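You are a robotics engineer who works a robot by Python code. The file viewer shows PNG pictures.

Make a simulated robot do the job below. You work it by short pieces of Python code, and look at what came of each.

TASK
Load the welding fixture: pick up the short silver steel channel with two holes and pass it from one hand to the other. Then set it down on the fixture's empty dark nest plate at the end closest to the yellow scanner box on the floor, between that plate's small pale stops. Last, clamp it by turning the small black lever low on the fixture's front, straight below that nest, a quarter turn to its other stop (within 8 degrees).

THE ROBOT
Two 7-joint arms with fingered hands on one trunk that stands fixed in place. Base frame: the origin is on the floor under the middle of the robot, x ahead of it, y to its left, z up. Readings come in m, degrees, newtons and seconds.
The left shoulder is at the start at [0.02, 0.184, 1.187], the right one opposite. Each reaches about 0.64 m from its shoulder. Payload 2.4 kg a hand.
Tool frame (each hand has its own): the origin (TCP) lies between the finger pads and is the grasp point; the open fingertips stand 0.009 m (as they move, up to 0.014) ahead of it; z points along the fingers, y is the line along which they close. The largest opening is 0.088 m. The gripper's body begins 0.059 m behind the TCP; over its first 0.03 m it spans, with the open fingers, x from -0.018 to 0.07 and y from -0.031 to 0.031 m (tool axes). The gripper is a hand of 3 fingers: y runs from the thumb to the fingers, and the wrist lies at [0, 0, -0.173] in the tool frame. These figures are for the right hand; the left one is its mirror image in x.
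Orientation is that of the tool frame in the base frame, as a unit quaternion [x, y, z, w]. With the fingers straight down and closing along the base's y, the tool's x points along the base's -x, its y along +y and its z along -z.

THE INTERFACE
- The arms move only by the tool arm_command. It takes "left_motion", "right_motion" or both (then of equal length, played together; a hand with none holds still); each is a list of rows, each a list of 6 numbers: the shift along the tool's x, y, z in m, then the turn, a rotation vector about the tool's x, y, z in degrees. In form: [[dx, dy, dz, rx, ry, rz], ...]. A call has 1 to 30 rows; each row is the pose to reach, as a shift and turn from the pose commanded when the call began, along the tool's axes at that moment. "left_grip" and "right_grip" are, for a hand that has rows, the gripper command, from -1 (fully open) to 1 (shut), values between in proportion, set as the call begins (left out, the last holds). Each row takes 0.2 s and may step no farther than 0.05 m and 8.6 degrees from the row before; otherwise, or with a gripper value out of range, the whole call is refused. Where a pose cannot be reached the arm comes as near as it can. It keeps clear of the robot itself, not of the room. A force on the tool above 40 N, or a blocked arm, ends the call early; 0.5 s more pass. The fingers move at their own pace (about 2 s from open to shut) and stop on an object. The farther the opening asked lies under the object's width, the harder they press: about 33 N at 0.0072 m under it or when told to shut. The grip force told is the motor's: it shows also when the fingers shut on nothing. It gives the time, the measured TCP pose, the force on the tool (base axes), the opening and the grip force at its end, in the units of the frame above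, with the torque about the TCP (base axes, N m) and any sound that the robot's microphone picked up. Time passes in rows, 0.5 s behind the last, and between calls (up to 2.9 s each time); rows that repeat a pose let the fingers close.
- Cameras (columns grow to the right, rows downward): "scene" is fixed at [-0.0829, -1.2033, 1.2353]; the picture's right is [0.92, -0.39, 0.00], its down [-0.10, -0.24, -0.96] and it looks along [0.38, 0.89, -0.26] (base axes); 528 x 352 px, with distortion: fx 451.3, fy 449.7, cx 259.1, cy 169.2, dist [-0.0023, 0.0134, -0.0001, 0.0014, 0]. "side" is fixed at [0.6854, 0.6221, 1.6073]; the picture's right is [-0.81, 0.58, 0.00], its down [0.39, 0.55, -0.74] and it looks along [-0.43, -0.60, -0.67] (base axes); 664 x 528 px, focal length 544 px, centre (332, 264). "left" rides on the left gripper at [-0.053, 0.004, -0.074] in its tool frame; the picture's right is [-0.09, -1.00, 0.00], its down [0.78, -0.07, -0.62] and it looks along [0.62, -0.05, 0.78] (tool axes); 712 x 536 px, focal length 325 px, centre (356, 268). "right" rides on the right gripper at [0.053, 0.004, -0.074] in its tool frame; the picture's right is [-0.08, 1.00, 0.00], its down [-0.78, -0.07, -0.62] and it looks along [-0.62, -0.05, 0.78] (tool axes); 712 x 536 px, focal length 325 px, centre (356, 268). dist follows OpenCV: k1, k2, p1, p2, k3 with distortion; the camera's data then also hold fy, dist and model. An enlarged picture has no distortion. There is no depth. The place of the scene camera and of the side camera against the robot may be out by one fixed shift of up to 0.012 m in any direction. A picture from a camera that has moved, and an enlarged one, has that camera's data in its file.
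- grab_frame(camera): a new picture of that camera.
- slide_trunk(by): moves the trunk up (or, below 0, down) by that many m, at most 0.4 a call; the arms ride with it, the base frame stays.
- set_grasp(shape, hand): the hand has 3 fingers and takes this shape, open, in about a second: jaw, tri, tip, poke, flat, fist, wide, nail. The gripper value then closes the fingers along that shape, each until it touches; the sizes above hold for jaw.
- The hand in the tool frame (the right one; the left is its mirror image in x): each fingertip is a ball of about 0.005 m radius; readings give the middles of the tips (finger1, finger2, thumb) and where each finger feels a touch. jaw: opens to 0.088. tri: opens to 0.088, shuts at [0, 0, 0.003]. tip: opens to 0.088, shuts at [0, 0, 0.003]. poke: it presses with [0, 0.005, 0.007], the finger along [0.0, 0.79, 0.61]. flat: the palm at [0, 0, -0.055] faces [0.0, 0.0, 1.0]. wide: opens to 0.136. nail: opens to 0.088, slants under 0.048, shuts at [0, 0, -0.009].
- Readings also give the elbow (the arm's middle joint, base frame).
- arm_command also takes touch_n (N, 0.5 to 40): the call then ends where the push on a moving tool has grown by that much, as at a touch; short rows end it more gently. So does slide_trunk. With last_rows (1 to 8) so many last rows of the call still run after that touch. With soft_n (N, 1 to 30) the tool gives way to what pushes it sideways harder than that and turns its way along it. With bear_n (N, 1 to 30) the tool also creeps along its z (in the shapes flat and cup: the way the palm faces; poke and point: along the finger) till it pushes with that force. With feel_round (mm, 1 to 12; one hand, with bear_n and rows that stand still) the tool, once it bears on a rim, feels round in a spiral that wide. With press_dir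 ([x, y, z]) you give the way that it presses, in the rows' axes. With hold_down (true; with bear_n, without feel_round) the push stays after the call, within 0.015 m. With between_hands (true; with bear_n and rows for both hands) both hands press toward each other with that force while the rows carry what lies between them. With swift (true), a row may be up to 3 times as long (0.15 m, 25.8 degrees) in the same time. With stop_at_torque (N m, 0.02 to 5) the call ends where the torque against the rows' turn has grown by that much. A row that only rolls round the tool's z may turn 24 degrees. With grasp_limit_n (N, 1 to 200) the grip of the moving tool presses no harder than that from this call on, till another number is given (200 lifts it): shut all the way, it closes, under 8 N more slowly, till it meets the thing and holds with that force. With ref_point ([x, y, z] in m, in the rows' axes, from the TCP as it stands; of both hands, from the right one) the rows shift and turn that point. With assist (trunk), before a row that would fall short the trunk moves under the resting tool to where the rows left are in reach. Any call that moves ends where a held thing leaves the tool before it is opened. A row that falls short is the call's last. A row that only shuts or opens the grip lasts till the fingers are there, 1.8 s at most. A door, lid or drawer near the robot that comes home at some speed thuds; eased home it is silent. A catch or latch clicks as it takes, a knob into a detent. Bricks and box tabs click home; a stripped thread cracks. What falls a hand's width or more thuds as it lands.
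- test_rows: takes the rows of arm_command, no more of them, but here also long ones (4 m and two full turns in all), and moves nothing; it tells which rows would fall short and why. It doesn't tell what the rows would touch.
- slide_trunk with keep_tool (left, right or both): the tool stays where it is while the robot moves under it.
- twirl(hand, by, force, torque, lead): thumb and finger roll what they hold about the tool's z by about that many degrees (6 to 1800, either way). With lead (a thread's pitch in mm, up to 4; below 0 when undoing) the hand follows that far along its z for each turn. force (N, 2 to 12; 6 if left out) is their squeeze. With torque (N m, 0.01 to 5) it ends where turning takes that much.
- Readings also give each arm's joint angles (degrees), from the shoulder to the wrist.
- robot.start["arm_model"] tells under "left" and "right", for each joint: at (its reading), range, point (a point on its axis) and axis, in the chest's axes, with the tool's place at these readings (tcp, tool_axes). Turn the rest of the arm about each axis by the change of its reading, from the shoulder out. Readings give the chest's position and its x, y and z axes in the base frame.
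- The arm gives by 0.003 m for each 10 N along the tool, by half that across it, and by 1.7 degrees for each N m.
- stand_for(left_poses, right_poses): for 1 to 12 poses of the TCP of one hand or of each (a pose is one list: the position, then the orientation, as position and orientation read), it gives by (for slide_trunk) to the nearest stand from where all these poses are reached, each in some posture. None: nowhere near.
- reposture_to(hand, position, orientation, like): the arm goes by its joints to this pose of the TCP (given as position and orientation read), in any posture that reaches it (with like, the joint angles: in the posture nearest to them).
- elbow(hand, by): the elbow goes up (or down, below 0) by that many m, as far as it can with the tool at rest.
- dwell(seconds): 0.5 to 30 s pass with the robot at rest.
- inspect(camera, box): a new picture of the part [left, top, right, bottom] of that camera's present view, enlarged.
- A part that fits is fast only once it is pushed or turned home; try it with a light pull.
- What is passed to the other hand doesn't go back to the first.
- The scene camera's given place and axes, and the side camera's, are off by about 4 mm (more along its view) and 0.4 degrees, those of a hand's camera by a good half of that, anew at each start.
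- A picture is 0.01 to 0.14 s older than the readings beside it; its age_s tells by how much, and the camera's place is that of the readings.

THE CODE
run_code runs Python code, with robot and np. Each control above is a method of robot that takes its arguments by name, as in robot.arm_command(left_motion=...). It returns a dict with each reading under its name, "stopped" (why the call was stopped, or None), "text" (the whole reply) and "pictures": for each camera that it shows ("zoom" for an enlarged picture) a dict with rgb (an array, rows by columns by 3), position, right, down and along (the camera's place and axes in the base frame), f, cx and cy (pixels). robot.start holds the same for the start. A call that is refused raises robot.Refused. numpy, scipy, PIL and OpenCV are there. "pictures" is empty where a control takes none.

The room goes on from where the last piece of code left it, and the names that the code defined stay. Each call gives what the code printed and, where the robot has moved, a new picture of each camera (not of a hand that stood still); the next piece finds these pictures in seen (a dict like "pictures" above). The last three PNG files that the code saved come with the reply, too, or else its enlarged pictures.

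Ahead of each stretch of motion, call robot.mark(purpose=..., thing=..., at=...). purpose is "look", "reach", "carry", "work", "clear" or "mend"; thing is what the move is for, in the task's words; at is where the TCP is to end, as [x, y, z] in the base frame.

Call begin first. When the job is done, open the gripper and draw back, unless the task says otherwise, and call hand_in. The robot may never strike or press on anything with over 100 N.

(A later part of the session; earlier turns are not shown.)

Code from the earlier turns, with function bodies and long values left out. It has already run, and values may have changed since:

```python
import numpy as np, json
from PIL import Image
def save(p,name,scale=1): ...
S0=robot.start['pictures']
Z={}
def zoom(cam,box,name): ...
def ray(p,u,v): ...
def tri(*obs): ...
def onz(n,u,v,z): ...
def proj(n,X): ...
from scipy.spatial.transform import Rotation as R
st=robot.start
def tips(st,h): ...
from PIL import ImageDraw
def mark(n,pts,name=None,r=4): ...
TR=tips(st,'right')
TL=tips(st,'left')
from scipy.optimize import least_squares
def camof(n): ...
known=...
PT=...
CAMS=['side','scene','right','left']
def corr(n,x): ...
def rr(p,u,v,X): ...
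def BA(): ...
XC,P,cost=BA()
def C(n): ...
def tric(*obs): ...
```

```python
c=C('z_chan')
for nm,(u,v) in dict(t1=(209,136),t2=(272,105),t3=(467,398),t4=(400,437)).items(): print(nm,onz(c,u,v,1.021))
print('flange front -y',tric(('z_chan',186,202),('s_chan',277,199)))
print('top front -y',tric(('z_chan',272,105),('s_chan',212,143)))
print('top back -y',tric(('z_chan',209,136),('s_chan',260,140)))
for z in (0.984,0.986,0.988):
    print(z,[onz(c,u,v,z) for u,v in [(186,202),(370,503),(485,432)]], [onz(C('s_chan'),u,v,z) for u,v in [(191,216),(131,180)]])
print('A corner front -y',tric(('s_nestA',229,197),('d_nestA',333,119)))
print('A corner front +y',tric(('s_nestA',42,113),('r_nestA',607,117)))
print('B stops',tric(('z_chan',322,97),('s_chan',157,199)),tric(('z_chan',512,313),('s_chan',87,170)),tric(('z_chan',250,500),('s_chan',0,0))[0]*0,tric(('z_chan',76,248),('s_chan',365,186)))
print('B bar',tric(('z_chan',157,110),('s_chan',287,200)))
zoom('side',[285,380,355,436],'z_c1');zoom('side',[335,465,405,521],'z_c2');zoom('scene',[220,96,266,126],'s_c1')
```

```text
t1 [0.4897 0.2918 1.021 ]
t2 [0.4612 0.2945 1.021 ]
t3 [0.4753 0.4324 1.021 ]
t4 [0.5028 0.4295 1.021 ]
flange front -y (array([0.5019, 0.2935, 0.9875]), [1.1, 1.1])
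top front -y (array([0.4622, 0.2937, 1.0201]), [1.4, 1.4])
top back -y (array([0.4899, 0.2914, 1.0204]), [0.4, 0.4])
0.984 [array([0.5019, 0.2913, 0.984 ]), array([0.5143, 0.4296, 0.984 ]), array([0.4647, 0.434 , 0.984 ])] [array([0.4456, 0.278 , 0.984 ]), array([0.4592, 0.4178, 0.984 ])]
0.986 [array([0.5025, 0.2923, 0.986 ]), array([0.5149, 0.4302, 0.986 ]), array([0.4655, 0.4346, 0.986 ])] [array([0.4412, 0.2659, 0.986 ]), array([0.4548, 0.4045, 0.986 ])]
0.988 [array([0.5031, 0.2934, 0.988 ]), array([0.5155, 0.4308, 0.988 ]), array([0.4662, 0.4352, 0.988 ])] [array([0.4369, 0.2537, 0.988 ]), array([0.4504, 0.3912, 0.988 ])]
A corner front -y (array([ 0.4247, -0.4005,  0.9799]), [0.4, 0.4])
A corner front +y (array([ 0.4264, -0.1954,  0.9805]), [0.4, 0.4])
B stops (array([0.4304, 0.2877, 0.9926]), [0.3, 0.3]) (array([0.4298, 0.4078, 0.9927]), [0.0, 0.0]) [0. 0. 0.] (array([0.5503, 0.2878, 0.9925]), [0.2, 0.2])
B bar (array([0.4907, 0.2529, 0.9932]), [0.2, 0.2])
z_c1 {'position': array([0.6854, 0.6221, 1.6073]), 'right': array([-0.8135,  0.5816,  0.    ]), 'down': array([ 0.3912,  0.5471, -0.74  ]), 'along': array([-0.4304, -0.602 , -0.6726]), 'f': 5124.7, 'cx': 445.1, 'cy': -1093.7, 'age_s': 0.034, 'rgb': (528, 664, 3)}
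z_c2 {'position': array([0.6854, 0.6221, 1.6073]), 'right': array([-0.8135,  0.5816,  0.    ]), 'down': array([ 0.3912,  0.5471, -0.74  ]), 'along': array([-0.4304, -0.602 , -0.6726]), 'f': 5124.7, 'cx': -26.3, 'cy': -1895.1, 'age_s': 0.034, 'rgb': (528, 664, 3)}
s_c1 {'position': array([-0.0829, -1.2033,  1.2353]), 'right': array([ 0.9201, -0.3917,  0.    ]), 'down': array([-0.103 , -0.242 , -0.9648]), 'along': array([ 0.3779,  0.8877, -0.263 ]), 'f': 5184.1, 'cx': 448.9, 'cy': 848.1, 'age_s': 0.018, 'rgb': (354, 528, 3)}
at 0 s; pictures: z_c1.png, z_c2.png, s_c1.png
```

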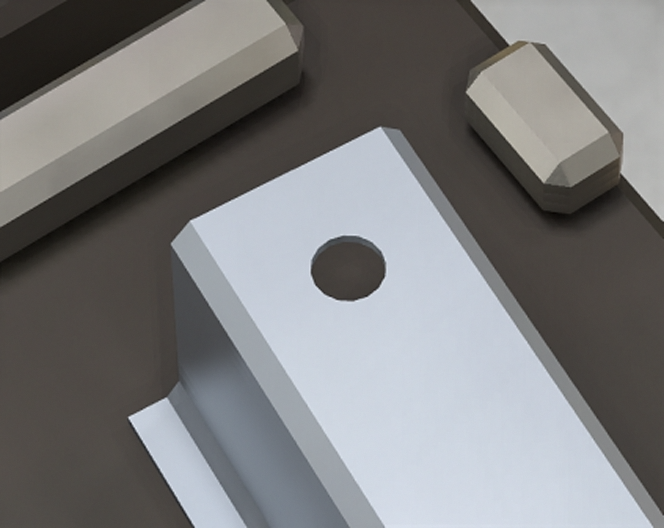

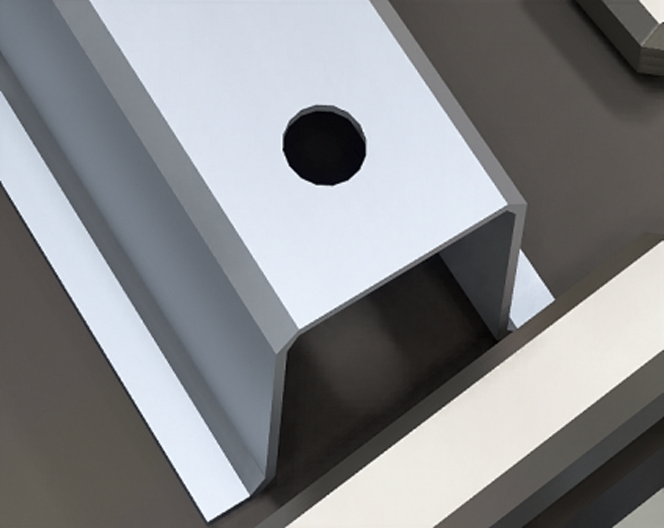

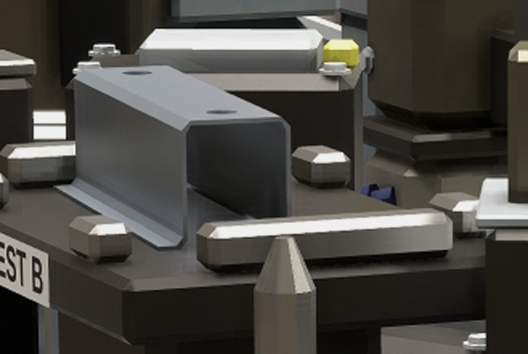

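```python
print('B -y block',tric(('side0',238,383),('s_chan',406,99)))
print('A +y block',tric(('d_nestA',256,413),('r_nestA',638,358)))
print('A -y block',tric(('d_nestA',50,73),('s_nestA',453,48)))
o,d=ray(C('s_c1'),160,248); print('flange front corner', o+d*(0.2953-o[1])/d[1])
print('clamp A top',tric(('right0',305,455),('scene0',393,92)), tric(('right0',305,432),('scene0',386,104)))
AM=robot.start['arm_model']
def fk(h,q,chest=np.array([0.001,0,1.1867])):
    m=AM[h];T=np.eye(4);pts=[]
    for i in range(7):
        a=np.array(m['axis'][i],float);a/=np.linalg.norm(a);p=np.array(m['point'][i])
        pts.append(T[:3,:3]@p+T[:3,3]+chest)
        Ri=R.from_rotvec(a*np.radians(q[i]-m['at'][i])).as_matrix()
        Ti=np.eye(4);Ti[:3,:3]=Ri;Ti[:3,3]=p-Ri@p;T=T@Ti
    return T[:3,:3]@np.array(m['tcp'])+T[:3,3]+chest, T[:3,:3]@np.array(m['tool_axes']).T, np.array(pts)
def ik(h,p,Rm,q0,chest=np.array([0.001,0,1.1867])):
    lo,hi=np.array(AM[h]['range']).T
    q0=np.clip(q0,lo+.1,hi-.1)
    def f(q):
        pp,RR,_=fk(h,q,chest)
        return np.r_[(pp-p)*1000,np.degrees(R.from_matrix(RR@Rm.T).as_rotvec())*3,(q-q0)*0.01]
    s=least_squares(f,q0,bounds=(lo,hi)); return s.x,np.linalg.norm(s.fun[:6])
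def Rx(a):return R.from_euler('x',a,degrees=True).as_matrix()
def Ry(a):return R.from_euler('y',a,degrees=True).as_matrix()
def Rz(a):return R.from_euler('z',a,degrees=True).as_matrix()
# channel frame: x=width (far side), y=long axis, z=up; origin on top-face centre
G0=np.array([[0,1,0],[1,0,0],[0,0,-1]],float).T   # tool x=+a, y=+w, z=-n
def grasp(s,tilt,lean,depth=0.015):
    # tilt>0: wrist toward +a ; lean>0: wrist toward -w
    return np.array([0,s,-depth]), Ry(-lean)@Rx(-tilt)@G0
cB=(P['hole1']+P['hole2'])/2; yawB=-np.degrees(np.arctan2(*(P['hole2']-P['hole1'])[:2])); RB=Rz(yawB); print(cB,yawB)
gL=grasp(-0.034,-25,8); gR=grasp(0.030,10,10)
def at(c,Rc,g): return c+Rc@g[0], Rc@g[1]
pL,RL=at(cB,RB,gL); print(pL,RL.round(2))
qL0=np.array(st['left_joint angles']);qR0=np.array(st['right_joint angles'])
qLp,e=ik('left',pL,RL,qL0);print(qLp.round(),e)
cA=np.array([0.486,-0.2973,1.021]);pR,RR_=at(cA,np.eye(3),gR)
qRp,e=ik('right',pR,RR_,qR0);print(qRp.round(),e)
print(robot.stand_for(left_poses=[list(pL)+list(R.from_matrix(RL).as_quat())],right_poses=[list(pR)+list(R.from_matrix(RR_).as_quat())])['text'])
for yaw in (90,105,120,-90,-105):
  for pit in (0,15,-15):
    Rc=Rz(yaw)@Rx(pit)@Ry(9); c=np.array([0.30,0.0,1.08])
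    a=ik('left',*at(c,Rc,gL),qLp); b=ik('right',*at(c,Rc,gR),qRp)
    print(yaw,pit,a[0].round(),round(a[1],1),b[0].round(),round(b[1],1))
zoom('side',[180,0,300,110],'d_rhand');zoom('side',[440,0,640,220],'d_lhand');zoom('scene',[190,0,280,75],'s_rhand')
```

```text
B -y block (array([0.5499, 0.2332, 1.0456]), [0.4, 0.4])
A +y block (array([ 0.543 , -0.1879,  0.9861]), [0.7, 0.7])
A -y block (array([ 0.5454, -0.4089,  1.0456]), [0.8, 0.8])
flange front corner [0.45187082 0.2953     0.98203022]
clamp A top (array([ 0.6534, -0.2955,  1.106 ]), [10.7, 10.7]) (array([ 0.6373, -0.2946,  1.0815]), [6.1, 6.1])
[0.48270413 0.36197013 1.02087879] -5.445643062744539
[0.47947748 0.32812358 1.00587879] [[ 0.03  0.99  0.17]
 [ 0.91 -0.09  0.41]
 [ 0.42  0.14 -0.9 ]]
[107.  -4. -35.  52.  15. -47. -16.] 0.003129303789140023
[113.   8.   0.  50. -15. -52.   2.] 0.006836539694749516
by: 0.0
90 0 [125. -23.  11.  57.  15. -88. 111.] 0.0 [151.  -5.  45. 116. -40. -37. -17.] 0.0
90 15 [ 106.  -23.    6.   30.   18. -111.  114.] 0.0 [141.   1.  47. 105. -30. -54. -30.] 0.0
90 -15 [139. -23.  16.  75.  12. -68. 111.] 0.0 [166. -21.  40. 126. -42. -15.  -5.] 0.0
105 0 [129. -23.   5.  66.  25. -83. 116.] 0.0 [148.   1.  46. 119. -46. -37. -29.] 0.0
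105 15 [ 115.  -23.   -4.   49.   33. -101.  116.] 0.0 [140.   3.  49. 105. -34. -57. -42.] 0.0
105 -15 [142. -23.  13.  80.  18. -66. 120.] 0.0 [165. -17.  36. 130. -46.  -6. -20.] 0.0
120 0 [134. -23.   1.  76.  34. -77. 122.] 0.0 [145.   7.  47. 119. -50. -39. -44.] 0.0
120 15 [123. -23.  -7.  65.  44. -93. 118.] 0.0 [138.   5.  50. 105. -38. -59. -56.] 0.0
120 -15 [144. -23.  10.  86.  23. -62. 129.] 0.0 [149.   5.  43. 131. -89. -24.  -5.] 0.0
-90 0 [170. -22.  42. 126. -34. -17. -12.] 0.0 [139. -23.  18.  78.   9. -66. 114.] 0.0
-90 15 [ 148.  -10.   55.  133. -102.  -51.   52.] 0.0 [150. -23.  23.  92.   4. -48. 119.] 0.0
-90 -15 [163. -16.  38. 116. -11. -34. -41.] 0.0 [126. -23.  14.  61.  12. -85. 113.] 0.0
-105 0 [170. -19.  37. 131. -24.  -7. -40.] 0.0 [141. -23.  15.  81.  15. -64. 123.] 0.0
-105 15 [ 137.    5.   57.  140. -119.  -58.   40.] 0.0 [150. -23.  22.  93.   4. -48. 133.] 0.0
-105 -15 [160. -10.  38. 119. -18. -32. -52.] 0.0 [130. -23.   8.  68.  22. -81. 119.] 0.0
d_rhand {'position': array([0.6854, 0.6221, 1.6073]), 'right': array([-0.8135,  0.5816,  0.    ]), 'down': array([ 0.3912,  0.5471, -0.74  ]), 'along': array([-0.4304, -0.602 , -0.6726]), 'f': 2608.9, 'cx': 773.6, 'cy': 1267.2, 'age_s': 0.034, 'rgb': (528, 664, 3)}
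d_lhand {'position': array([0.6854, 0.6221, 1.6073]), 'right': array([-0.8135,  0.5816,  0.    ]), 'down': array([ 0.3912,  0.5471, -0.74  ]), 'along': array([-0.4304, -0.602 , -0.6726]), 'f': 1304.5, 'cx': -132.8, 'cy': 633.6, 'age_s': 0.034, 'rgb': (528, 664, 3)}
s_rhand {'position': array([-0.0829, -1.2033,  1.2353]), 'right': array([ 0.9201, -0.3917,  0.    ]), 'down': array([-0.103 , -0.242 , -0.9648]), 'along': array([ 0.3779,  0.8877, -0.263 ]), 'f': 2121.9, 'cx': 377.5, 'cy': 798.5, 'age_s': 0.018, 'rgb': (354, 528, 3)}
at 0 s; pictures: scene, side, d_rhand.png, d_lhand.png, s_rhand.png
```

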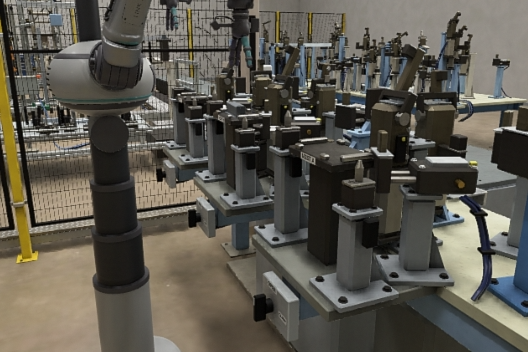

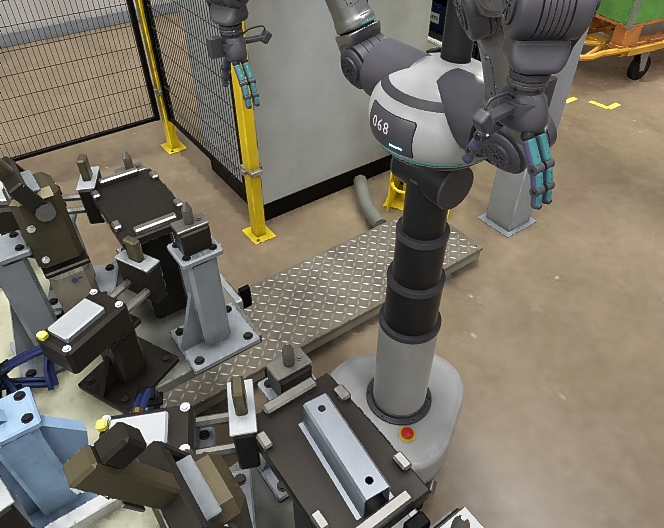

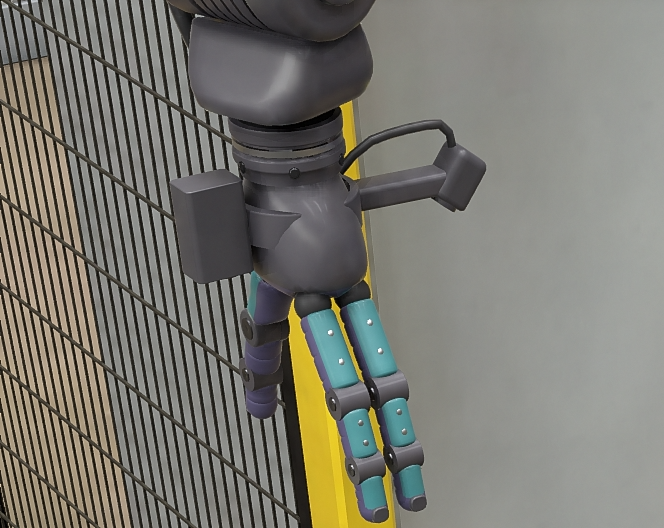

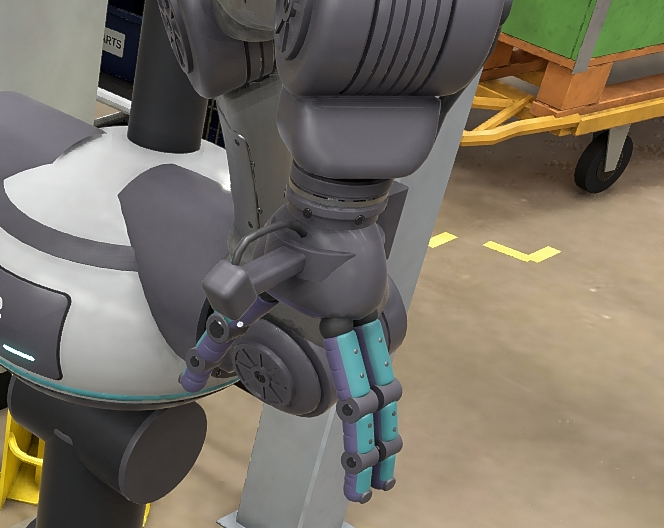

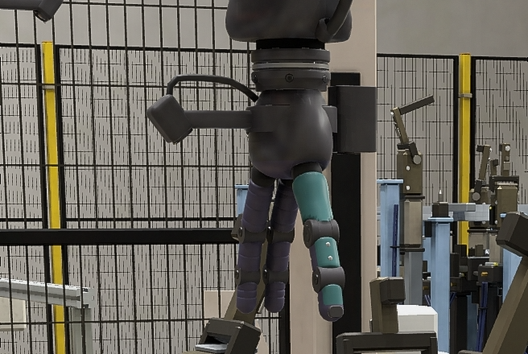

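```python
from scipy.spatial.transform import Slerp
from scipy.interpolate import CubicSpline, PchipInterpolator
last=dict(robot.start)
def cur(h): return np.array(last[h+'_position'],float),R.from_quat(last[h+'_orientation']).as_matrix()
def torows(p0,R0,poses):
    rows=[];prev=np.zeros(3)
    for p,Rm in poses:
        rv=R.from_matrix(R0.T@Rm).as_rotvec()
        n=np.linalg.norm(rv)
        if n>1e-6:
            alt=rv*(1-2*np.pi/n)
            if np.linalg.norm(alt-prev)<np.linalg.norm(rv-prev): rv=alt
        prev=rv
        rows.append([round(float(x),5) for x in np.r_[R0.T@(p-p0),np.degrees(rv)]])
    return rows
def dense(wps,sig=0.06,N=600):
    # polyline through the waypoints with rounded corners
    from scipy.ndimage import gaussian_filter1d as g1
    L=[0]
    for (a,A),(b,B) in zip(wps[:-1],wps[1:]):
        L.append(L[-1]+max(np.linalg.norm(b-a)/0.04,np.degrees(R.from_matrix(A.T@B).magnitude())/7.5,1e-3))
    L=np.array(L)/L[-1];t=np.linspace(0,1,N)
    p=np.array([np.interp(t,L,[w[0][i] for w in wps]) for i in range(3)]).T
    q=Slerp(L,R.from_matrix([w[1] for w in wps]))(t).as_quat()
    for i in range(1,N):
        if q[i]@q[i-1]<0:q[i]*=-1
    def sm(a):
        b=np.r_[2*a[0]-a[:0:-1],a,2*a[-1]-a[-2::-1]]
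        return g1(b,sig*N,axis=0)[N-1:2*N-1]
    if len(wps)>2: p=sm(p);q=sm(q)
    return p,R.from_quat(q)
def ease(n,ramp=0.25):
    t=np.linspace(0,1,2001);v=np.minimum(1,np.minimum(t,1-t)/ramp);v=np.sin(v*np.pi/2)
    s=np.r_[0,np.cumsum((v[1:]+v[:-1])/2)];s/=s[-1]
    return np.interp(np.arange(1,n+1)/n,t,s)
def plan(h,wps,n=None,dmax=0.04,amax=7.8,sig=0.06,start=None):
    p0,R0=start or cur(h)
    p,Q=dense([(p0,R0)]+list(wps),sig)
    ds=np.maximum(np.linalg.norm(np.diff(p,axis=0),axis=1)/dmax,np.degrees((Q[:-1].inv()*Q[1:]).magnitude())/amax)+1e-9
    S=np.r_[0,np.cumsum(ds)]
    if n is None: n=max(2,int(np.ceil(S[-1]*1.23)))
    sl=Slerp(S,Q);poses=[]
    for s in np.clip(ease(n)*S[-1],0,S[-1]):
        poses.append((np.array([np.interp(s,S,p[:,i]) for i in range(3)]),sl(s).as_matrix()))
    poses[-1]=wps[-1]
    return torows(p0,R0,poses),poses
def show(r):
    for k in r:
        if k not in('text','pictures','arm_model'): print(k,r[k])
def go(**k):
    global last
    r=robot.arm_command(**k); last={**last,**r}; print(r['text']); return r
def back(pose,d): return pose[0]-pose[1][:,2]*d,pose[1]
gL=grasp(-0.034,-25,6); gR=grasp(0.030,10,8)
PL=at(cB,RB,gL); preL=back(PL,0.075)
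for h,pose,q in (('left',PL,qLp),('left',preL,qLp),('left',(PL[0]+[0,0,0.04],PL[1]),qLp),('right',at(cA,np.eye(3),gR),qRp)):
    q,e=ik(h,*pose,q);pts=fk(h,q)[2];print(q.round(),round(e,2),np.linalg.norm(pts[5]-pts[1]))
for j in (2,10,20,30,40,50): 
    q=qLp.copy();q[3]=j;pts=fk('left',q)[2];print(j,np.linalg.norm(pts[5]-pts[1]))
rows,poses=plan('left',[preL]);print(len(rows))
rows2=rows+torows(*cur('left'),[back(PL,0.04),PL])
print(robot.test_rows(left_motion=rows2)['text'])
```

```text
[105.  -4. -35.  48.  14. -51. -16.] 0.0 0.4420758368867387
[118. -10. -35.  57.  14. -56. -17.] 0.0 0.4294390415015556
[111.  -4. -36.  48.  14. -56. -18.] 0.0 0.44162117400624973
[110.   8.   1.  45. -15. -56.   1.] 0.0 0.44479148360964305
2 0.46079027596071925
10 0.4627732098146619
20 0.4620862817284301
30 0.45788818398338305
40 0.45021102250462597
50 0.43911352552126937
16
every row is in reach
left fingertips at the last pose, as now bent (base frame): [[0.528, 0.319, 1.006], [0.529, 0.333, 1.013], [0.43, 0.335, 0.999]]
at 0 s; pictures: scene, side
```

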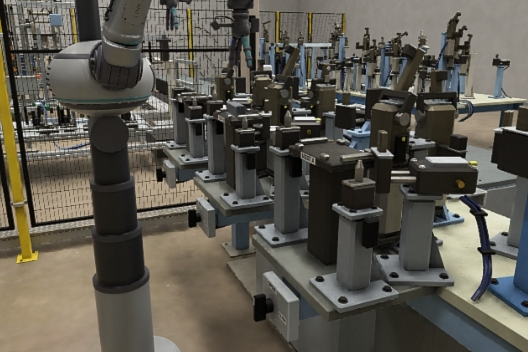

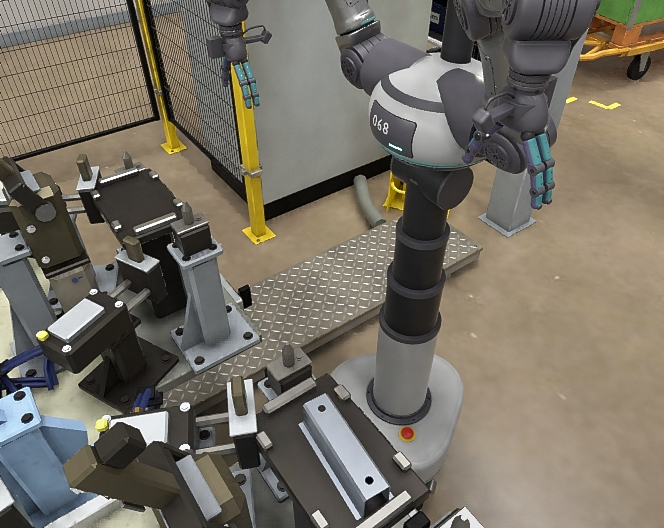

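```python
gL=grasp(-0.033,-25,5); PL=at(cB,RB,gL); preL=back(PL,0.07)
rows,poses=plan('left',[preL])
robot.mark(purpose='reach',thing='silver steel channel',at=[float(x) for x in PL[0]])
r=go(left_motion=rows,left_grip=-0.42)
print(r['pictures'].keys())
```

```text
clock: 3.8
left_position: [0.4711, 0.3004, 1.0707]
left_orientation: [0.716, 0.663, 0.188, -0.114]
left_contact_force: [-0.6, 0.7, -0.1]
left_moment: [0.0, -0.04, 0.0]
left_finger_gap: 0.0619
left_grasp_force: 0.0
left_shape: jaw
left_fingertips: [[-0.0082, 0.037, 0.0025], [0.0077, 0.0372, 0.0028], [0.0003, -0.0364, 0.0031]]
left_joint angles: [117.2, -7.4, -31.0, 53.3, 8.5, -58.2, -14.6]
left_elbow: [0.2422, 0.1675, 1.276]
right_position: [0.2945, -0.2035, 1.1874]
right_orientation: [-0.001, 1.0, 0.0, 0.0]
right_contact_force: [0.6, 0.2, -0.3]
right_moment: [0.0, 0.01, 0.02]
right_finger_gap: 0.0881
right_grasp_force: 0.0
right_shape: jaw
right_fingertips: [[0.0078, 0.0485, 0.0038], [-0.0084, 0.0488, 0.0038], [0.0002, -0.051, 0.0032]]
right_joint angles: [169.4, 23.5, 16.6, 104.1, -26.5, -73.6, -68.6]
right_elbow: [0.0846, -0.2722, 1.4001]
left joints allow a turn about the tool's z of: [180.0, -200.0]
trunk travel left (down, up): [-0.4, 0.43]
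chest position: [0.0012, 0.0, 1.1867]
chest axes: [[1.0, 0.0, -0.0003], [0.0, 1.0, -0.0001], [0.0003, 0.0001, 1.0]]
dict_keys([])
at 4 s; pictures: scene, left, side
```

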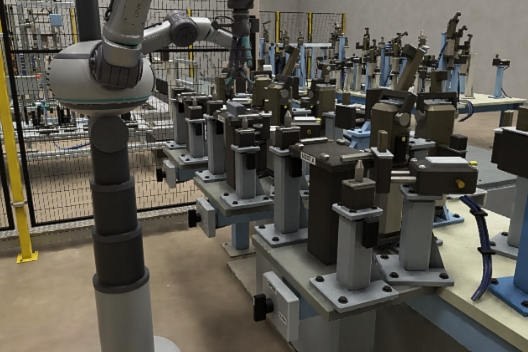

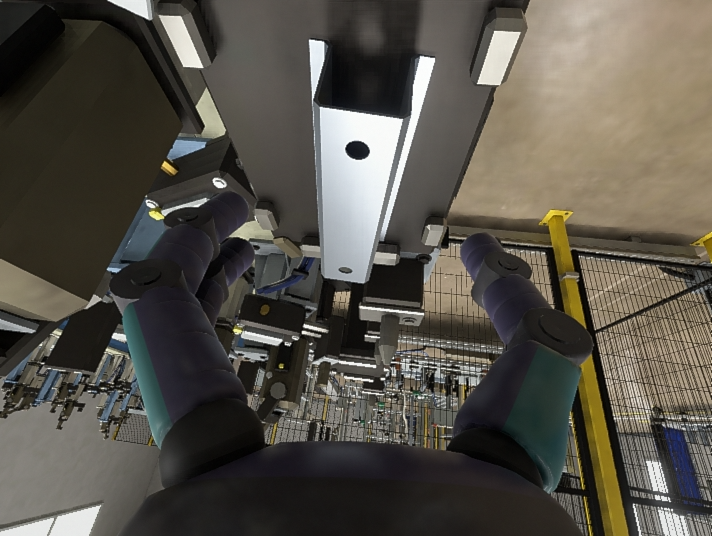

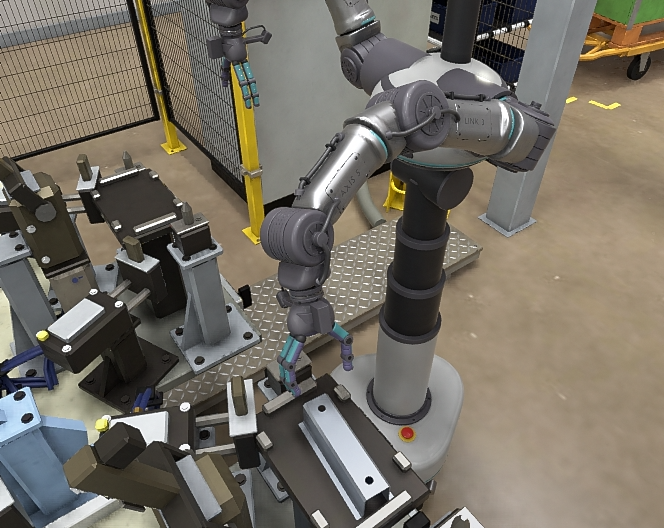

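```python
Z['l1']=dict(seen['left'],cam='left')
print(proj('l1',P['hole1']),proj('l1',P['hole2']))
PT['hole1'].append(('l1',357.5,150)); PT['hole2'].append(('l1',345.5,270))
PT['B_fr']=[('z_chan',322,97),('s_chan',157,199),('l1',498,58)]
PT['B_br']=[('z_chan',76,248),('s_chan',365,186),('l1',182,41)]
XC,P,cost=BA();print(cost)
for k in P: print(k,P[k].round(4))
print([onz(C('l1'),u,v,0.983) for u,v in [(309,39),(435,56)]],[onz(C('l1'),u,v,1.021) for u,v in [(319,107),(404,118),(324,278),(364,283)]])
print(preL[0])
```

```text
[355.4 142.5] [343.4 268.9]
12.013534574389283
A_fl [ 0.4316 -0.2375  0.9919]
A_fr [ 0.431  -0.3567  0.9923]
A_bl [ 0.5498 -0.237   0.9919]
A_br [ 0.5497 -0.3558  0.9923]
A_barL [ 0.4902 -0.2014  0.9936]
A_barR [ 0.491  -0.3919  0.9937]
pinL [ 0.4506 -0.1329  1.0613]
pinR [ 0.4509 -0.4621  1.0006]
hole1 [0.4776 0.3101 1.021 ]
hole2 [0.4874 0.4154 1.0207]
lever [ 0.2984 -0.2969  0.6381]
B_fr [0.4302 0.2888 0.9928]
B_br [0.5498 0.289  0.9924]
[array([0.5014, 0.2912, 0.983 ]), array([0.4515, 0.295 , 0.983 ])] [array([0.4908, 0.2925, 1.021 ]), array([0.4616, 0.2945, 1.021 ]), array([0.5038, 0.4308, 1.021 ]), array([0.4747, 0.4321, 1.021 ])]
[0.47126055 0.30019405 1.06907892]
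at 4 s; pictures: none, as the robot has not moved
```

```python
cB=(P['hole1']+P['hole2'])/2; yawB=-np.degrees(np.arctan2(*(P['hole2']-P['hole1'])[:2])); RB=Rz(yawB)
PL=at(cB,RB,gL); PL=(PL[0]+[0,0,-0.0007],PL[1])
CMD={'left':preL,'right':cur('right')}
rows,poses=plan('left',[PL],n=5,start=CMD['left'])
r=go(left_motion=rows)
CMD['left']=PL
if r['stopped'] is None:
    r=go(left_motion=[[0]*6],left_grip=1)
```

```text
clock: 5.3
left_position: [0.4804, 0.3286, 1.006]
left_orientation: [0.715, 0.663, 0.188, -0.113]
left_contact_force: [0.6, -0.3, 0.2]
left_moment: [0.01, -0.02, -0.01]
left_finger_gap: 0.0619
left_grasp_force: 0.1
left_shape: jaw
left_fingertips: [[-0.0082, 0.037, 0.0025], [0.0077, 0.0372, 0.0028], [0.0003, -0.0364, 0.0031]]
left_joint angles: [105.0, -1.1, -30.9, 43.7, 8.0, -54.0, -13.6]
left_elbow: [0.2582, 0.1957, 1.2273]
right_position: [0.2944, -0.2036, 1.1875]
right_orientation: [-0.001, 1.0, 0.0, 0.0]
right_contact_force: [-0.3, -1.5, 0.7]
right_moment: [-0.01, 0.0, 0.0]
right_finger_gap: 0.0881
right_grasp_force: 0.2
right_shape: jaw
right_fingertips: [[0.0078, 0.0485, 0.0038], [-0.0084, 0.0488, 0.0038], [0.0002, -0.051, 0.0032]]
right_joint angles: [169.4, 23.5, 16.6, 104.1, -26.5, -73.6, -68.6]
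right_elbow: [0.0846, -0.2722, 1.4001]
left joints allow a turn about the tool's z of: [170.0, -200.0]
trunk travel left (down, up): [-0.4, 0.43]
chest position: [0.0011, -0.0001, 1.1867]
chest axes: [[1.0, 0.0, -0.0003], [0.0, 1.0, 0.0], [0.0003, 0.0, 1.0]]
clock: 8.1
left_position: [0.4816, 0.328, 1.0064]
left_orientation: [0.715, 0.663, 0.188, -0.113]
left_contact_force: [0.3, 0.5, -0.5]
left_mean force: [0.08, 0.06, -0.09]
left_moment: [-0.02, 0.02, 0.02]
left_finger_gap: 0.0294
left_grasp_force: 32.9
left_shape: jaw
left_fingertips: [[-0.0079, 0.0178, 0.0026], [0.0079, 0.0185, 0.0038], [-0.0001, -0.0211, 0.0023]]
left_touch: [[-0.008, 0.0159, 0.0034], [0.0082, 0.0163, 0.0032], [-0.0004, -0.019, 0.0019]]
left_joint angles: [105.0, -1.1, -30.9, 43.5, 8.0, -54.2, -13.6]
left_elbow: [0.2582, 0.1957, 1.2273]
right_position: [0.2945, -0.2035, 1.1874]
right_orientation: [-0.001, 1.0, 0.0, 0.0]
right_contact_force: [-0.5, -0.6, 0.2]
right_mean force: [-0.06, 0.14, 0.28]
right_moment: [-0.01, 0.02, 0.02]
right_finger_gap: 0.0881
right_grasp_force: 0.1
right_shape: jaw
right_fingertips: [[0.0078, 0.0485, 0.0038], [-0.0084, 0.0488, 0.0038], [0.0002, -0.051, 0.0032]]
right_joint angles: [169.4, 23.5, 16.6, 104.1, -26.5, -73.6, -68.6]
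right_elbow: [0.0846, -0.2722, 1.4001]
left joints allow a turn about the tool's z of: [170.0, -200.0]
trunk travel left (down, up): [-0.4, 0.43]
chest position: [0.0012, 0.0, 1.1867]
chest axes: [[1.0, 0.0, -0.0004], [0.0, 1.0, -0.0001], [0.0004, 0.0001, 1.0]]
at 8 s; pictures: scene, left, side
```

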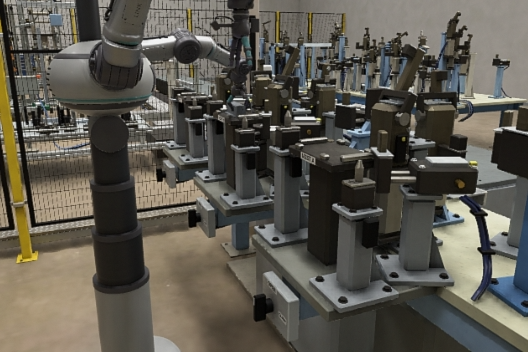

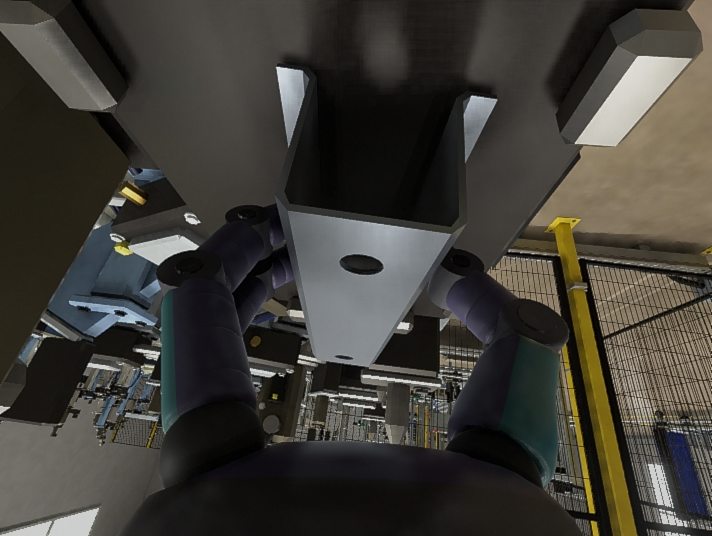

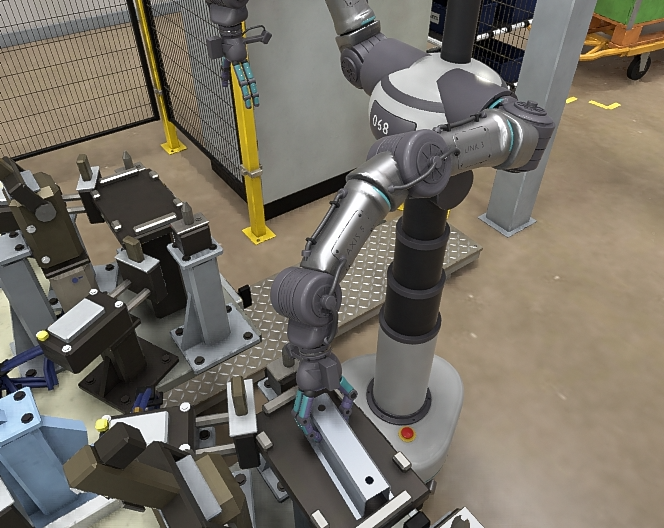

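```python
Z['l2']=dict(seen['left'],cam='left'); L2pose=cur('left')
def segd(a,b,c,d):
    t=np.linspace(0,1,15)[:,None];A=a+(b-a)*t;B=c+(d-c)*t
    return np.linalg.norm(A[:,None]-B[None],axis=2).min()
def caps(h,q,chest=np.array([0.001,0,1.1867])):
    p,Rm,pts=fk(h,q,chest);s=1 if h=='right' else -1
    T=lambda x,y,z:p+Rm@np.array([s*x,y,z])
    return {'up':(pts[1],pts[3],.045),'fore':(pts[3],pts[5],.042),'wrist':(pts[5],T(0,0,-.14),.047),'palm':(T(0,0,-.12),T(0,0,-.07),.025),
     'box':(T(-.03,0,-.075),T(-.03,0,-.1),.018),'cam':(T(.02,0,-.09),T(.06,0,-.085),.014),'f':(T(0,.035,-.04),T(0,.022,0.003),.016),'t':(T(0,-.035,-.04),T(0,-.022,0.003),.01)}
def clear(qa,qb):
    A=caps('left',qa);B=caps('right',qb)
    ds=sorted((round(segd(*A[i][:2],*B[j][:2])-A[i][2]-B[j][2],3),i,j) for i in A for j in B)
    return ds[:3]
qL=np.array(last['left_joint angles']);qR=np.array(last['right_joint angles'])
for yaw in (100,115,130):
  for pit,roll in ((-8,6),(0,6),(-8,0)):
   for c in ([0.33,0.0,1.10],[0.32,0.04,1.10]):
    Rc=Rz(yaw)@Rx(pit)@Ry(roll); c=np.array(c)
    a=ik('left',*at(c,Rc,gL),np.array([130,0,-10,75,10,-75,110.])); b=ik('right',*at(c,Rc,gR),np.array([150,10,30,105,-30,-60,-50.]))
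    print(yaw,pit,roll,c,a[0].round(),b[0].round(),clear(a[0],b[0]))
```

```text
100 -8 6 [0.33 0.   1.1 ] [128. -22.   7.  54.  17. -86. 117.] [157.  -8.  37. 116. -33. -27. -37.] [(np.float64(0.011), 'fore', 'wrist'), (np.float64(0.015), 'box', 'box'), (np.float64(0.016), 'fore', 'fore')]
100 -8 6 [0.32 0.04 1.1 ] [135. -17.   7.  69.  15. -79. 111.] [156. -14.  42. 111. -29. -30. -33.] [(np.float64(0.009), 'fore', 'wrist'), (np.float64(0.014), 'fore', 'fore'), (np.float64(0.015), 'box', 'box')]
100 0 6 [0.33 0.   1.1 ] [119. -21.   5.  42.  19. -97. 119.] [151.  -3.  40. 109. -31. -40. -41.] [(np.float64(0.002), 'fore', 'wrist'), (np.float64(0.008), 'fore', 'fore'), (np.float64(0.015), 'box', 'box')]
100 0 6 [0.32 0.04 1.1 ] [127. -16.   6.  59.  16. -89. 112.] [150. -10.  45. 104. -27. -41. -38.] [(np.float64(-0.005), 'fore', 'wrist'), (np.float64(-0.0), 'fore', 'fore'), (np.float64(0.015), 'box', 'box')]
100 -8 0 [0.33 0.   1.1 ] [125. -23.   9.  48.  11. -91. 123.] [155.  -3.  36. 118. -32. -23. -39.] [(np.float64(0.015), 'box', 'box'), (np.float64(0.015), 'fore', 'wrist'), (np.float64(0.02), 'fore', 'fore')]
100 -8 0 [0.32 0.04 1.1 ] [133. -21.   5.  65.  14. -84. 115.] [155. -10.  42. 113. -29. -24. -35.] [(np.float64(0.008), 'fore', 'wrist'), (np.float64(0.013), 'fore', 'fore'), (np.float64(0.015), 'box', 'box')]
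115 -8 6 [0.33 0.   1.1 ] [133. -20.   6.  64.  22. -79. 127.] [152.   1.  38. 117. -41. -28. -49.] [(np.float64(0.015), 'box', 'box'), (np.float64(0.029), 'f', 'f'), (np.float64(0.035), 'palm', 'box')]
115 -8 6 [0.32 0.04 1.1 ] [138. -16.   5.  75.  20. -75. 121.] [152.  -6.  43. 113. -37. -29. -45.] [(np.float64(0.015), 'box', 'box'), (np.float64(0.029), 'f', 'f'), (np.float64(0.031), 'fore', 'wrist')]
115 0 6 [0.33 0.   1.1 ] [126. -18.   6.  56.  23. -87. 127.] [147.   3.  42. 110. -36. -41. -54.] [(np.float64(0.015), 'box', 'box'), (np.float64(0.029), 'f', 'f'), (np.float64(0.029), 'fore', 'wrist')]
115 0 6 [0.32 0.04 1.1 ] [131. -13.   5.  68.  21. -83. 121.] [147.  -4.  46. 105. -33. -42. -50.] [(np.float64(0.015), 'box', 'box'), (np.float64(0.022), 'fore', 'wrist'), (np.float64(0.027), 'fore', 'fore')]
115 -8 0 [0.33 0.   1.1 ] [129. -23.   4.  57.  20. -86. 131.] [149.   6.  39. 118. -40. -27. -52.] [(np.float64(0.015), 'box', 'box'), (np.float64(0.029), 'f', 'f'), (np.float64(0.035), 'palm', 'box')]
115 -8 0 [0.32 0.04 1.1 ] [135. -19.   3.  70.  18. -80. 125.] [149.  -1.  43. 114. -37. -26. -48.] [(np.float64(0.015), 'box', 'box'), (np.float64(0.029), 'f', 'f'), (np.float64(0.031), 'fore', 'wrist')]
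130 -8 6 [0.33 0.   1.1 ] [137. -19.   5.  73.  27. -73. 136.] [146.   9.  41. 116. -47. -32. -63.] [(np.float64(0.015), 'box', 'box'), (np.float64(0.029), 'f', 'f'), (np.float64(0.035), 'palm', 'box')]
130 -8 6 [0.32 0.04 1.1 ] [141. -15.   3.  82.  25. -70. 129.] [146.   2.  45. 113. -43. -31. -59.] [(np.float64(0.015), 'box', 'box'), (np.float64(0.029), 'f', 'f'), (np.float64(0.035), 'palm', 'box')]
130 0 6 [0.33 0.   1.1 ] [132. -16.   6.  68.  28. -78. 135.] [143.   9.  44. 109. -41. -44. -68.] [(np.float64(0.015), 'box', 'box'), (np.float64(0.029), 'f', 'f'), (np.float64(0.035), 'palm', 'box')]
130 0 6 [0.32 0.04 1.1 ] [136. -11.   3.  78.  26. -76. 129.] [143.   1.  48. 105. -38. -44. -64.] [(np.float64(0.015), 'box', 'box'), (np.float64(0.029), 'f', 'f'), (np.float64(0.035), 'palm', 'box')]
130 -8 0 [0.33 0.   1.1 ] [134. -22.   3.  66.  25. -80. 140.] [142.  15.  43. 115. -44. -33. -68.] [(np.float64(0.015), 'box', 'box'), (np.float64(0.029), 'f', 'f'), (np.float64(0.035), 'palm', 'box')]
130 -8 0 [0.32 0.04 1.1 ] [139. -18.   1.  77.  23. -76. 134.] [142.   7.  47. 112. -42. -32. -63.] [(np.float64(0.015), 'box', 'box'), (np.float64(0.029), 'f', 'f'), (np.float64(0.035), 'palm', 'box')]
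at 8 s; pictures: none, as the robot has not moved
```

```python
gR=grasp(0.033,14,6)
cH=np.array([0.32,0.02,1.11]);RH=Rz(125)@Rx(-3)@Ry(5)
HL=at(cH,RH,gL);HR=at(cH,RH,gR);preR=back(HR,0.07)
up=(PL[0]+[-0.012,-0.004,0.10],PL[1])
rowsL,posesL=plan('left',[up,HL],start=CMD['left'],sig=0.05,amax=7.5)
n=len(rowsL);print(n)
k=6
rowsR,posesR=plan('right',[preR],n=n-k,start=CMD['right'])
rowsR=[[0]*6]*k+rowsR;posesR=[CMD['right']]*k+posesR
qa=qL.copy();qb=qR.copy()
for a,b in zip(posesL,posesR):
    qa,e1=ik('left',*a,qa);qb,e2=ik('right',*b,qb)
    print(a[0].round(3),qa.round(),qb.round(),round(e1+e2,1),clear(qa,qb)[0])
print(robot.test_rows(left_motion=rowsL,right_motion=rowsR)['text'])
print(robot.test_rows(left_motion=rowsL+[rowsL[-1]]*2,right_motion=rowsR+torows(*CMD['right'],[back(HR,0.035),HR]))['text'])
q,e=ik('right',*at(cA,np.eye(3),gR),qRp);pts=fk('right',q)[2];print(q.round(),e,np.linalg.norm(pts[5]-pts[1]))
```

```text
24
[0.479 0.33  1.01 ] [106.  -2. -31.  46.   8. -53. -14.] [169.  23.  17. 104. -27. -73. -69.] 0.0 (np.float64(0.279), 'up', 'up')
[0.477 0.329 1.025] [109.  -2. -31.  48.   8. -54. -15.] [169.  23.  17. 104. -27. -73. -69.] 0.0 (np.float64(0.279), 'up', 'up')
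[0.474 0.328 1.048] [113.  -3. -31.  50.   8. -56. -16.] [169.  23.  17. 104. -27. -73. -69.] 0.0 (np.float64(0.279), 'up', 'up')
[0.469 0.324 1.078] [117.  -4. -32.  51.   8. -60. -15.] [169.  23.  17. 104. -27. -73. -69.] 0.0 (np.float64(0.279), 'up', 'up')
[0.461 0.309 1.101] [120.  -6. -33.  51.   8. -66. -10.] [169.  23.  17. 104. -27. -73. -69.] 0.0 (np.float64(0.278), 'up', 'up')
[0.454 0.293 1.104] [120.  -9. -34.  50.  10. -71.  -2.] [169.  23.  17. 104. -27. -73. -69.] 0.0 (np.float64(0.277), 'up', 'up')
[0.447 0.277 1.104] [119. -11. -35.  49.  11. -75.   6.] [169.  23.  17. 104. -26. -73. -69.] 0.0 (np.float64(0.269), 'up', 'f')
[0.441 0.261 1.103] [118. -12. -35.  47.  13. -80.  14.] [169.  23.  18. 105. -26. -72. -69.] 0.0 (np.float64(0.256), 'up', 'f')
[0.434 0.245 1.103] [117. -14. -36.  46.  15. -84.  21.] [169.  23.  19. 107. -26. -71. -68.] 0.0 (np.float64(0.24), 'up', 'f')
[0.427 0.229 1.102] [117. -15. -36.  45.  16. -88.  29.] [169.  22.  21. 108. -26. -69. -68.] 0.0 (np.float64(0.223), 'up', 'f')
[0.421 0.213 1.102] [117. -16. -36.  44.  19. -92.  37.] [169.  21.  23. 109. -26. -67. -68.] 0.0 (np.float64(0.206), 'up', 'f')
[0.414 0.197 1.101] [116. -17. -36.  43.  21. -95.  45.] [169.  21.  25. 111. -25. -65. -68.] 0.0 (np.float64(0.19), 'up', 'f')
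[0.407 0.18  1.101] [117. -18. -36.  44.  24. -97.  53.] [169.  20.  27. 112. -25. -62. -68.] 0.0 (np.float64(0.173), 'up', 'f')
[0.401 0.164 1.1  ] [117. -20. -35.  45.  27. -99.  60.] [169.  19.  29. 113. -25. -60. -68.] 0.0 (np.float64(0.157), 'up', 'f')
[0.394 0.148 1.1  ] [ 118.  -21.  -35.   47.   30. -100.   68.] [168.  18.  31. 113. -25. -58. -68.] 0.0 (np.float64(0.141), 'up', 'f')
[0.387 0.132 1.1  ] [ 119.  -23.  -34.   49.   33. -100.   75.] [168.  17.  33. 114. -25. -56. -68.] 0.0 (np.float64(0.125), 'fore', 'f')
[0.381 0.116 1.099] [122. -23. -28.  53.  32. -99.  84.] [167.  16.  35. 114. -25. -54. -69.] 0.0 (np.float64(0.111), 'up', 'wrist')
[0.374 0.1   1.099] [125. -23. -23.  56.  32. -96.  93.] [167.  14.  37. 115. -25. -53. -69.] 0.0 (np.float64(0.097), 'fore', 'wrist')
[0.367 0.084 1.098] [128. -23. -18.  60.  33. -94. 101.] [166.  13.  39. 115. -25. -51. -69.] 0.0 (np.float64(0.083), 'fore', 'wrist')
[0.361 0.069 1.098] [131. -23. -14.  64.  34. -90. 109.] [165.  12.  40. 115. -25. -49. -69.] 0.0 (np.float64(0.069), 'fore', 'wrist')
[0.356 0.056 1.097] [133. -23. -10.  68.  34. -87. 115.] [165.  10.  42. 115. -25. -47. -69.] 0.0 (np.float64(0.057), 'fore', 'wrist')
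[0.352 0.047 1.097] [135. -23.  -8.  70.  35. -85. 119.] [164.   9.  43. 115. -25. -46. -69.] 0.0 (np.float64(0.046), 'fore', 'wrist')
[0.349 0.04  1.097] [136. -23.  -6.  72.  36. -83. 122.] [164.   8.  44. 114. -25. -45. -69.] 0.0 (np.float64(0.04), 'fore', 'wrist')
[0.348 0.038 1.097] [136. -23.  -6.  72.  36. -83. 123.] [164.   8.  44. 114. -25. -44. -69.] 0.0 (np.float64(0.038), 'fore', 'wrist')
every row is in reach
left fingertips at the last pose, as now bent (base frame): [[0.343, 0.058, 1.092], [0.33, 0.05, 1.098], [0.36, 0.022, 1.096]]
right fingertips at the last pose, as now bent (base frame): [[0.244, 0.024, 1.155], [0.256, 0.033, 1.16], [0.306, -0.053, 1.157]]
every row is in reach
left fingertips at the last pose, as now bent (base frame): [[0.343, 0.058, 1.092], [0.33, 0.05, 1.098], [0.36, 0.022, 1.096]]
right fingertips at the last pose, as now bent (base frame): [[0.26, 0.037, 1.088], [0.272, 0.045, 1.093], [0.323, -0.04, 1.09]]
[108.   5.  -1.  41. -16. -61.   3.] 0.0024927864614709117 0.44946789958437056
at 8 s; pictures: scene, side
```

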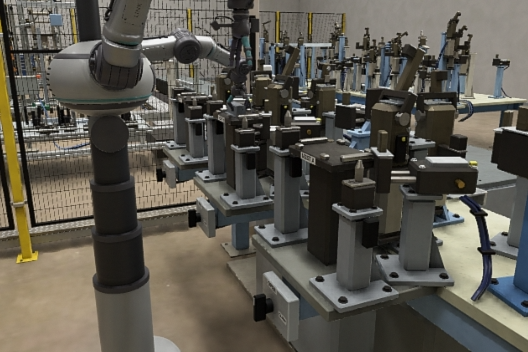

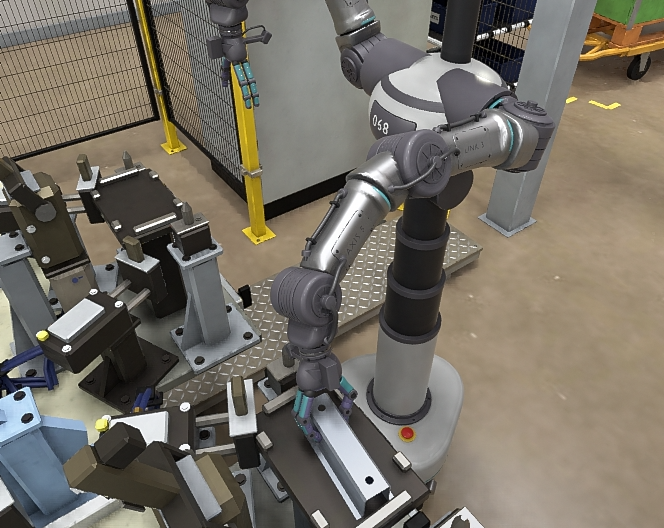

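```python
robot.mark(purpose='carry',thing='silver steel channel, to the other hand',at=[float(x) for x in HL[0]])
r=go(left_motion=rowsL,right_motion=rowsR,right_grip=-0.42)
CMD['left']=HL;CMD['right']=preR
```

```text
clock: 13.5
left_position: [0.3476, 0.0391, 1.0973]
left_orientation: [-0.295, 0.936, -0.058, -0.182]
left_contact_force: [0.6, 0.2, -1.1]
left_moment: [0.03, -0.06, 0.0]
left_finger_gap: 0.0293
left_grasp_force: 33.0
left_shape: jaw
left_fingertips: [[-0.0079, 0.0178, 0.0026], [0.0079, 0.0185, 0.0038], [-0.0001, -0.0211, 0.0023]]
left_touch: [[-0.0077, 0.0156, 0.003], [0.0078, 0.0161, 0.003], [-0.0003, -0.0193, 0.0024]]
left_joint angles: [136.7, -13.3, 8.4, 72.9, 21.0, -77.8, 132.5]
left_elbow: [0.1988, 0.126, 1.3383]
right_position: [0.2769, -0.0118, 1.1594]
right_orientation: [-0.293, 0.945, 0.052, 0.136]
right_contact_force: [0.8, 0.0, -0.3]
right_moment: [0.01, -0.04, -0.01]
right_finger_gap: 0.0606
right_grasp_force: 0.0
right_shape: jaw
right_fingertips: [[0.0081, 0.0361, 0.0037], [-0.0086, 0.0357, 0.0035], [0.0001, -0.036, 0.0028]]
right_joint angles: [153.9, 16.1, 55.7, 114.2, -42.9, -52.4, -53.9]
right_elbow: [0.1368, -0.2319, 1.3934]
left joints allow a turn about the tool's z of: [350.0, -50.0]
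right joints allow a turn about the tool's z of: [250.0, -140.0]
trunk travel left (down, up): [-0.4, 0.43]
chest position: [0.0012, -0.0002, 1.187]
chest axes: [[1.0, 0.0, -0.0003], [0.0, 1.0, 0.0001], [0.0003, -0.0001, 1.0]]
at 14 s; pictures: scene, right, left, side
```

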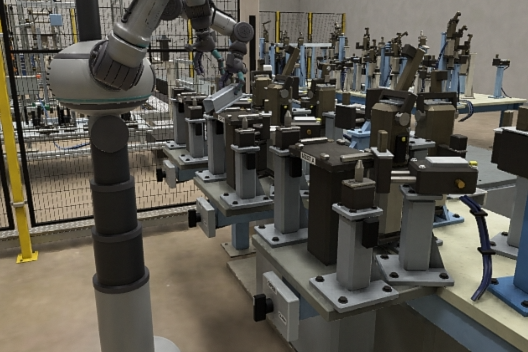

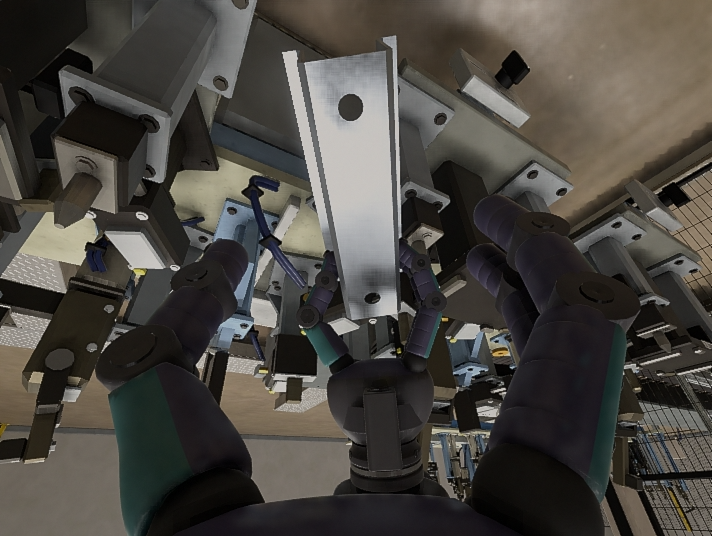

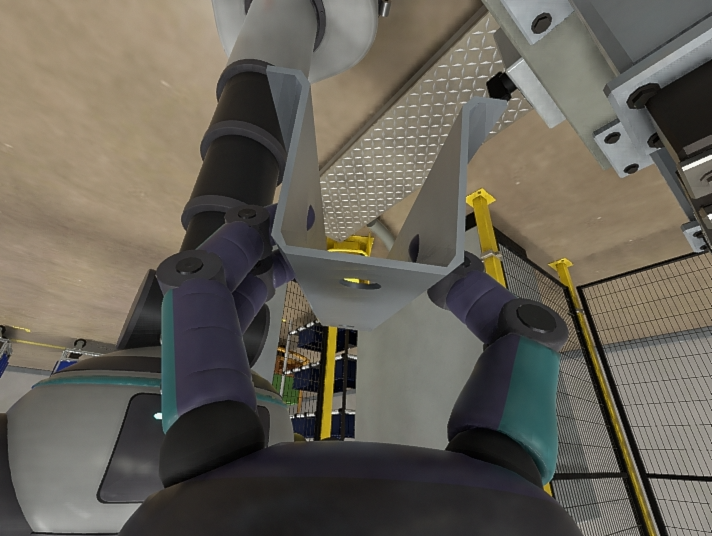

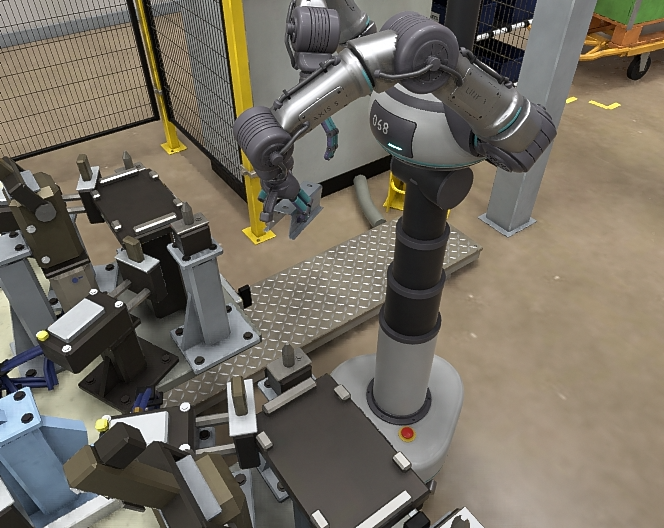

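```python
Z['r3']=dict(seen['right'],cam='right');Z['l3']=dict(seen['left'],cam='left')
zoom('right',[220,10,480,340],'r3z');zoom('left',[240,50,540,350],'l3z');Z['l3z']['cam']='left';zoom('scene',[180,20,290,125],'s3z')
```

```text
r3z {'position': array([ 0.2165, -0.0502,  1.2133]), 'right': array([-0.4995,  0.8652,  0.0425]), 'down': array([0.515 , 0.2571, 0.8178]), 'along': array([ 0.6967,  0.4305, -0.574 ]), 'f': 527.3, 'cx': 365.7, 'cy': 419.1, 'age_s': 0.036, 'rgb': (536, 712, 3)}
l3z {'position': array([0.4064, 0.0858, 1.1472]), 'right': array([ 0.6375, -0.7699, -0.0301]), 'down': array([-0.3649, -0.3361,  0.8683]), 'along': array([-0.6787, -0.5424, -0.4952]), 'f': 580.1, 'cx': 295.3, 'cy': 389.5, 'age_s': 0.026, 'rgb': (536, 712, 3)}
s3z {'position': array([-0.0829, -1.2033,  1.2353]), 'right': array([ 0.9201, -0.3917,  0.    ]), 'down': array([-0.103 , -0.242 , -0.9648]), 'along': array([ 0.3779,  0.8877, -0.263 ]), 'f': 1515.9, 'cx': 345.0, 'cy': 503.1, 'age_s': 0.035, 'rgb': (354, 528, 3)}
at 14 s; pictures: r3z.png, l3z.png, s3z.png
```

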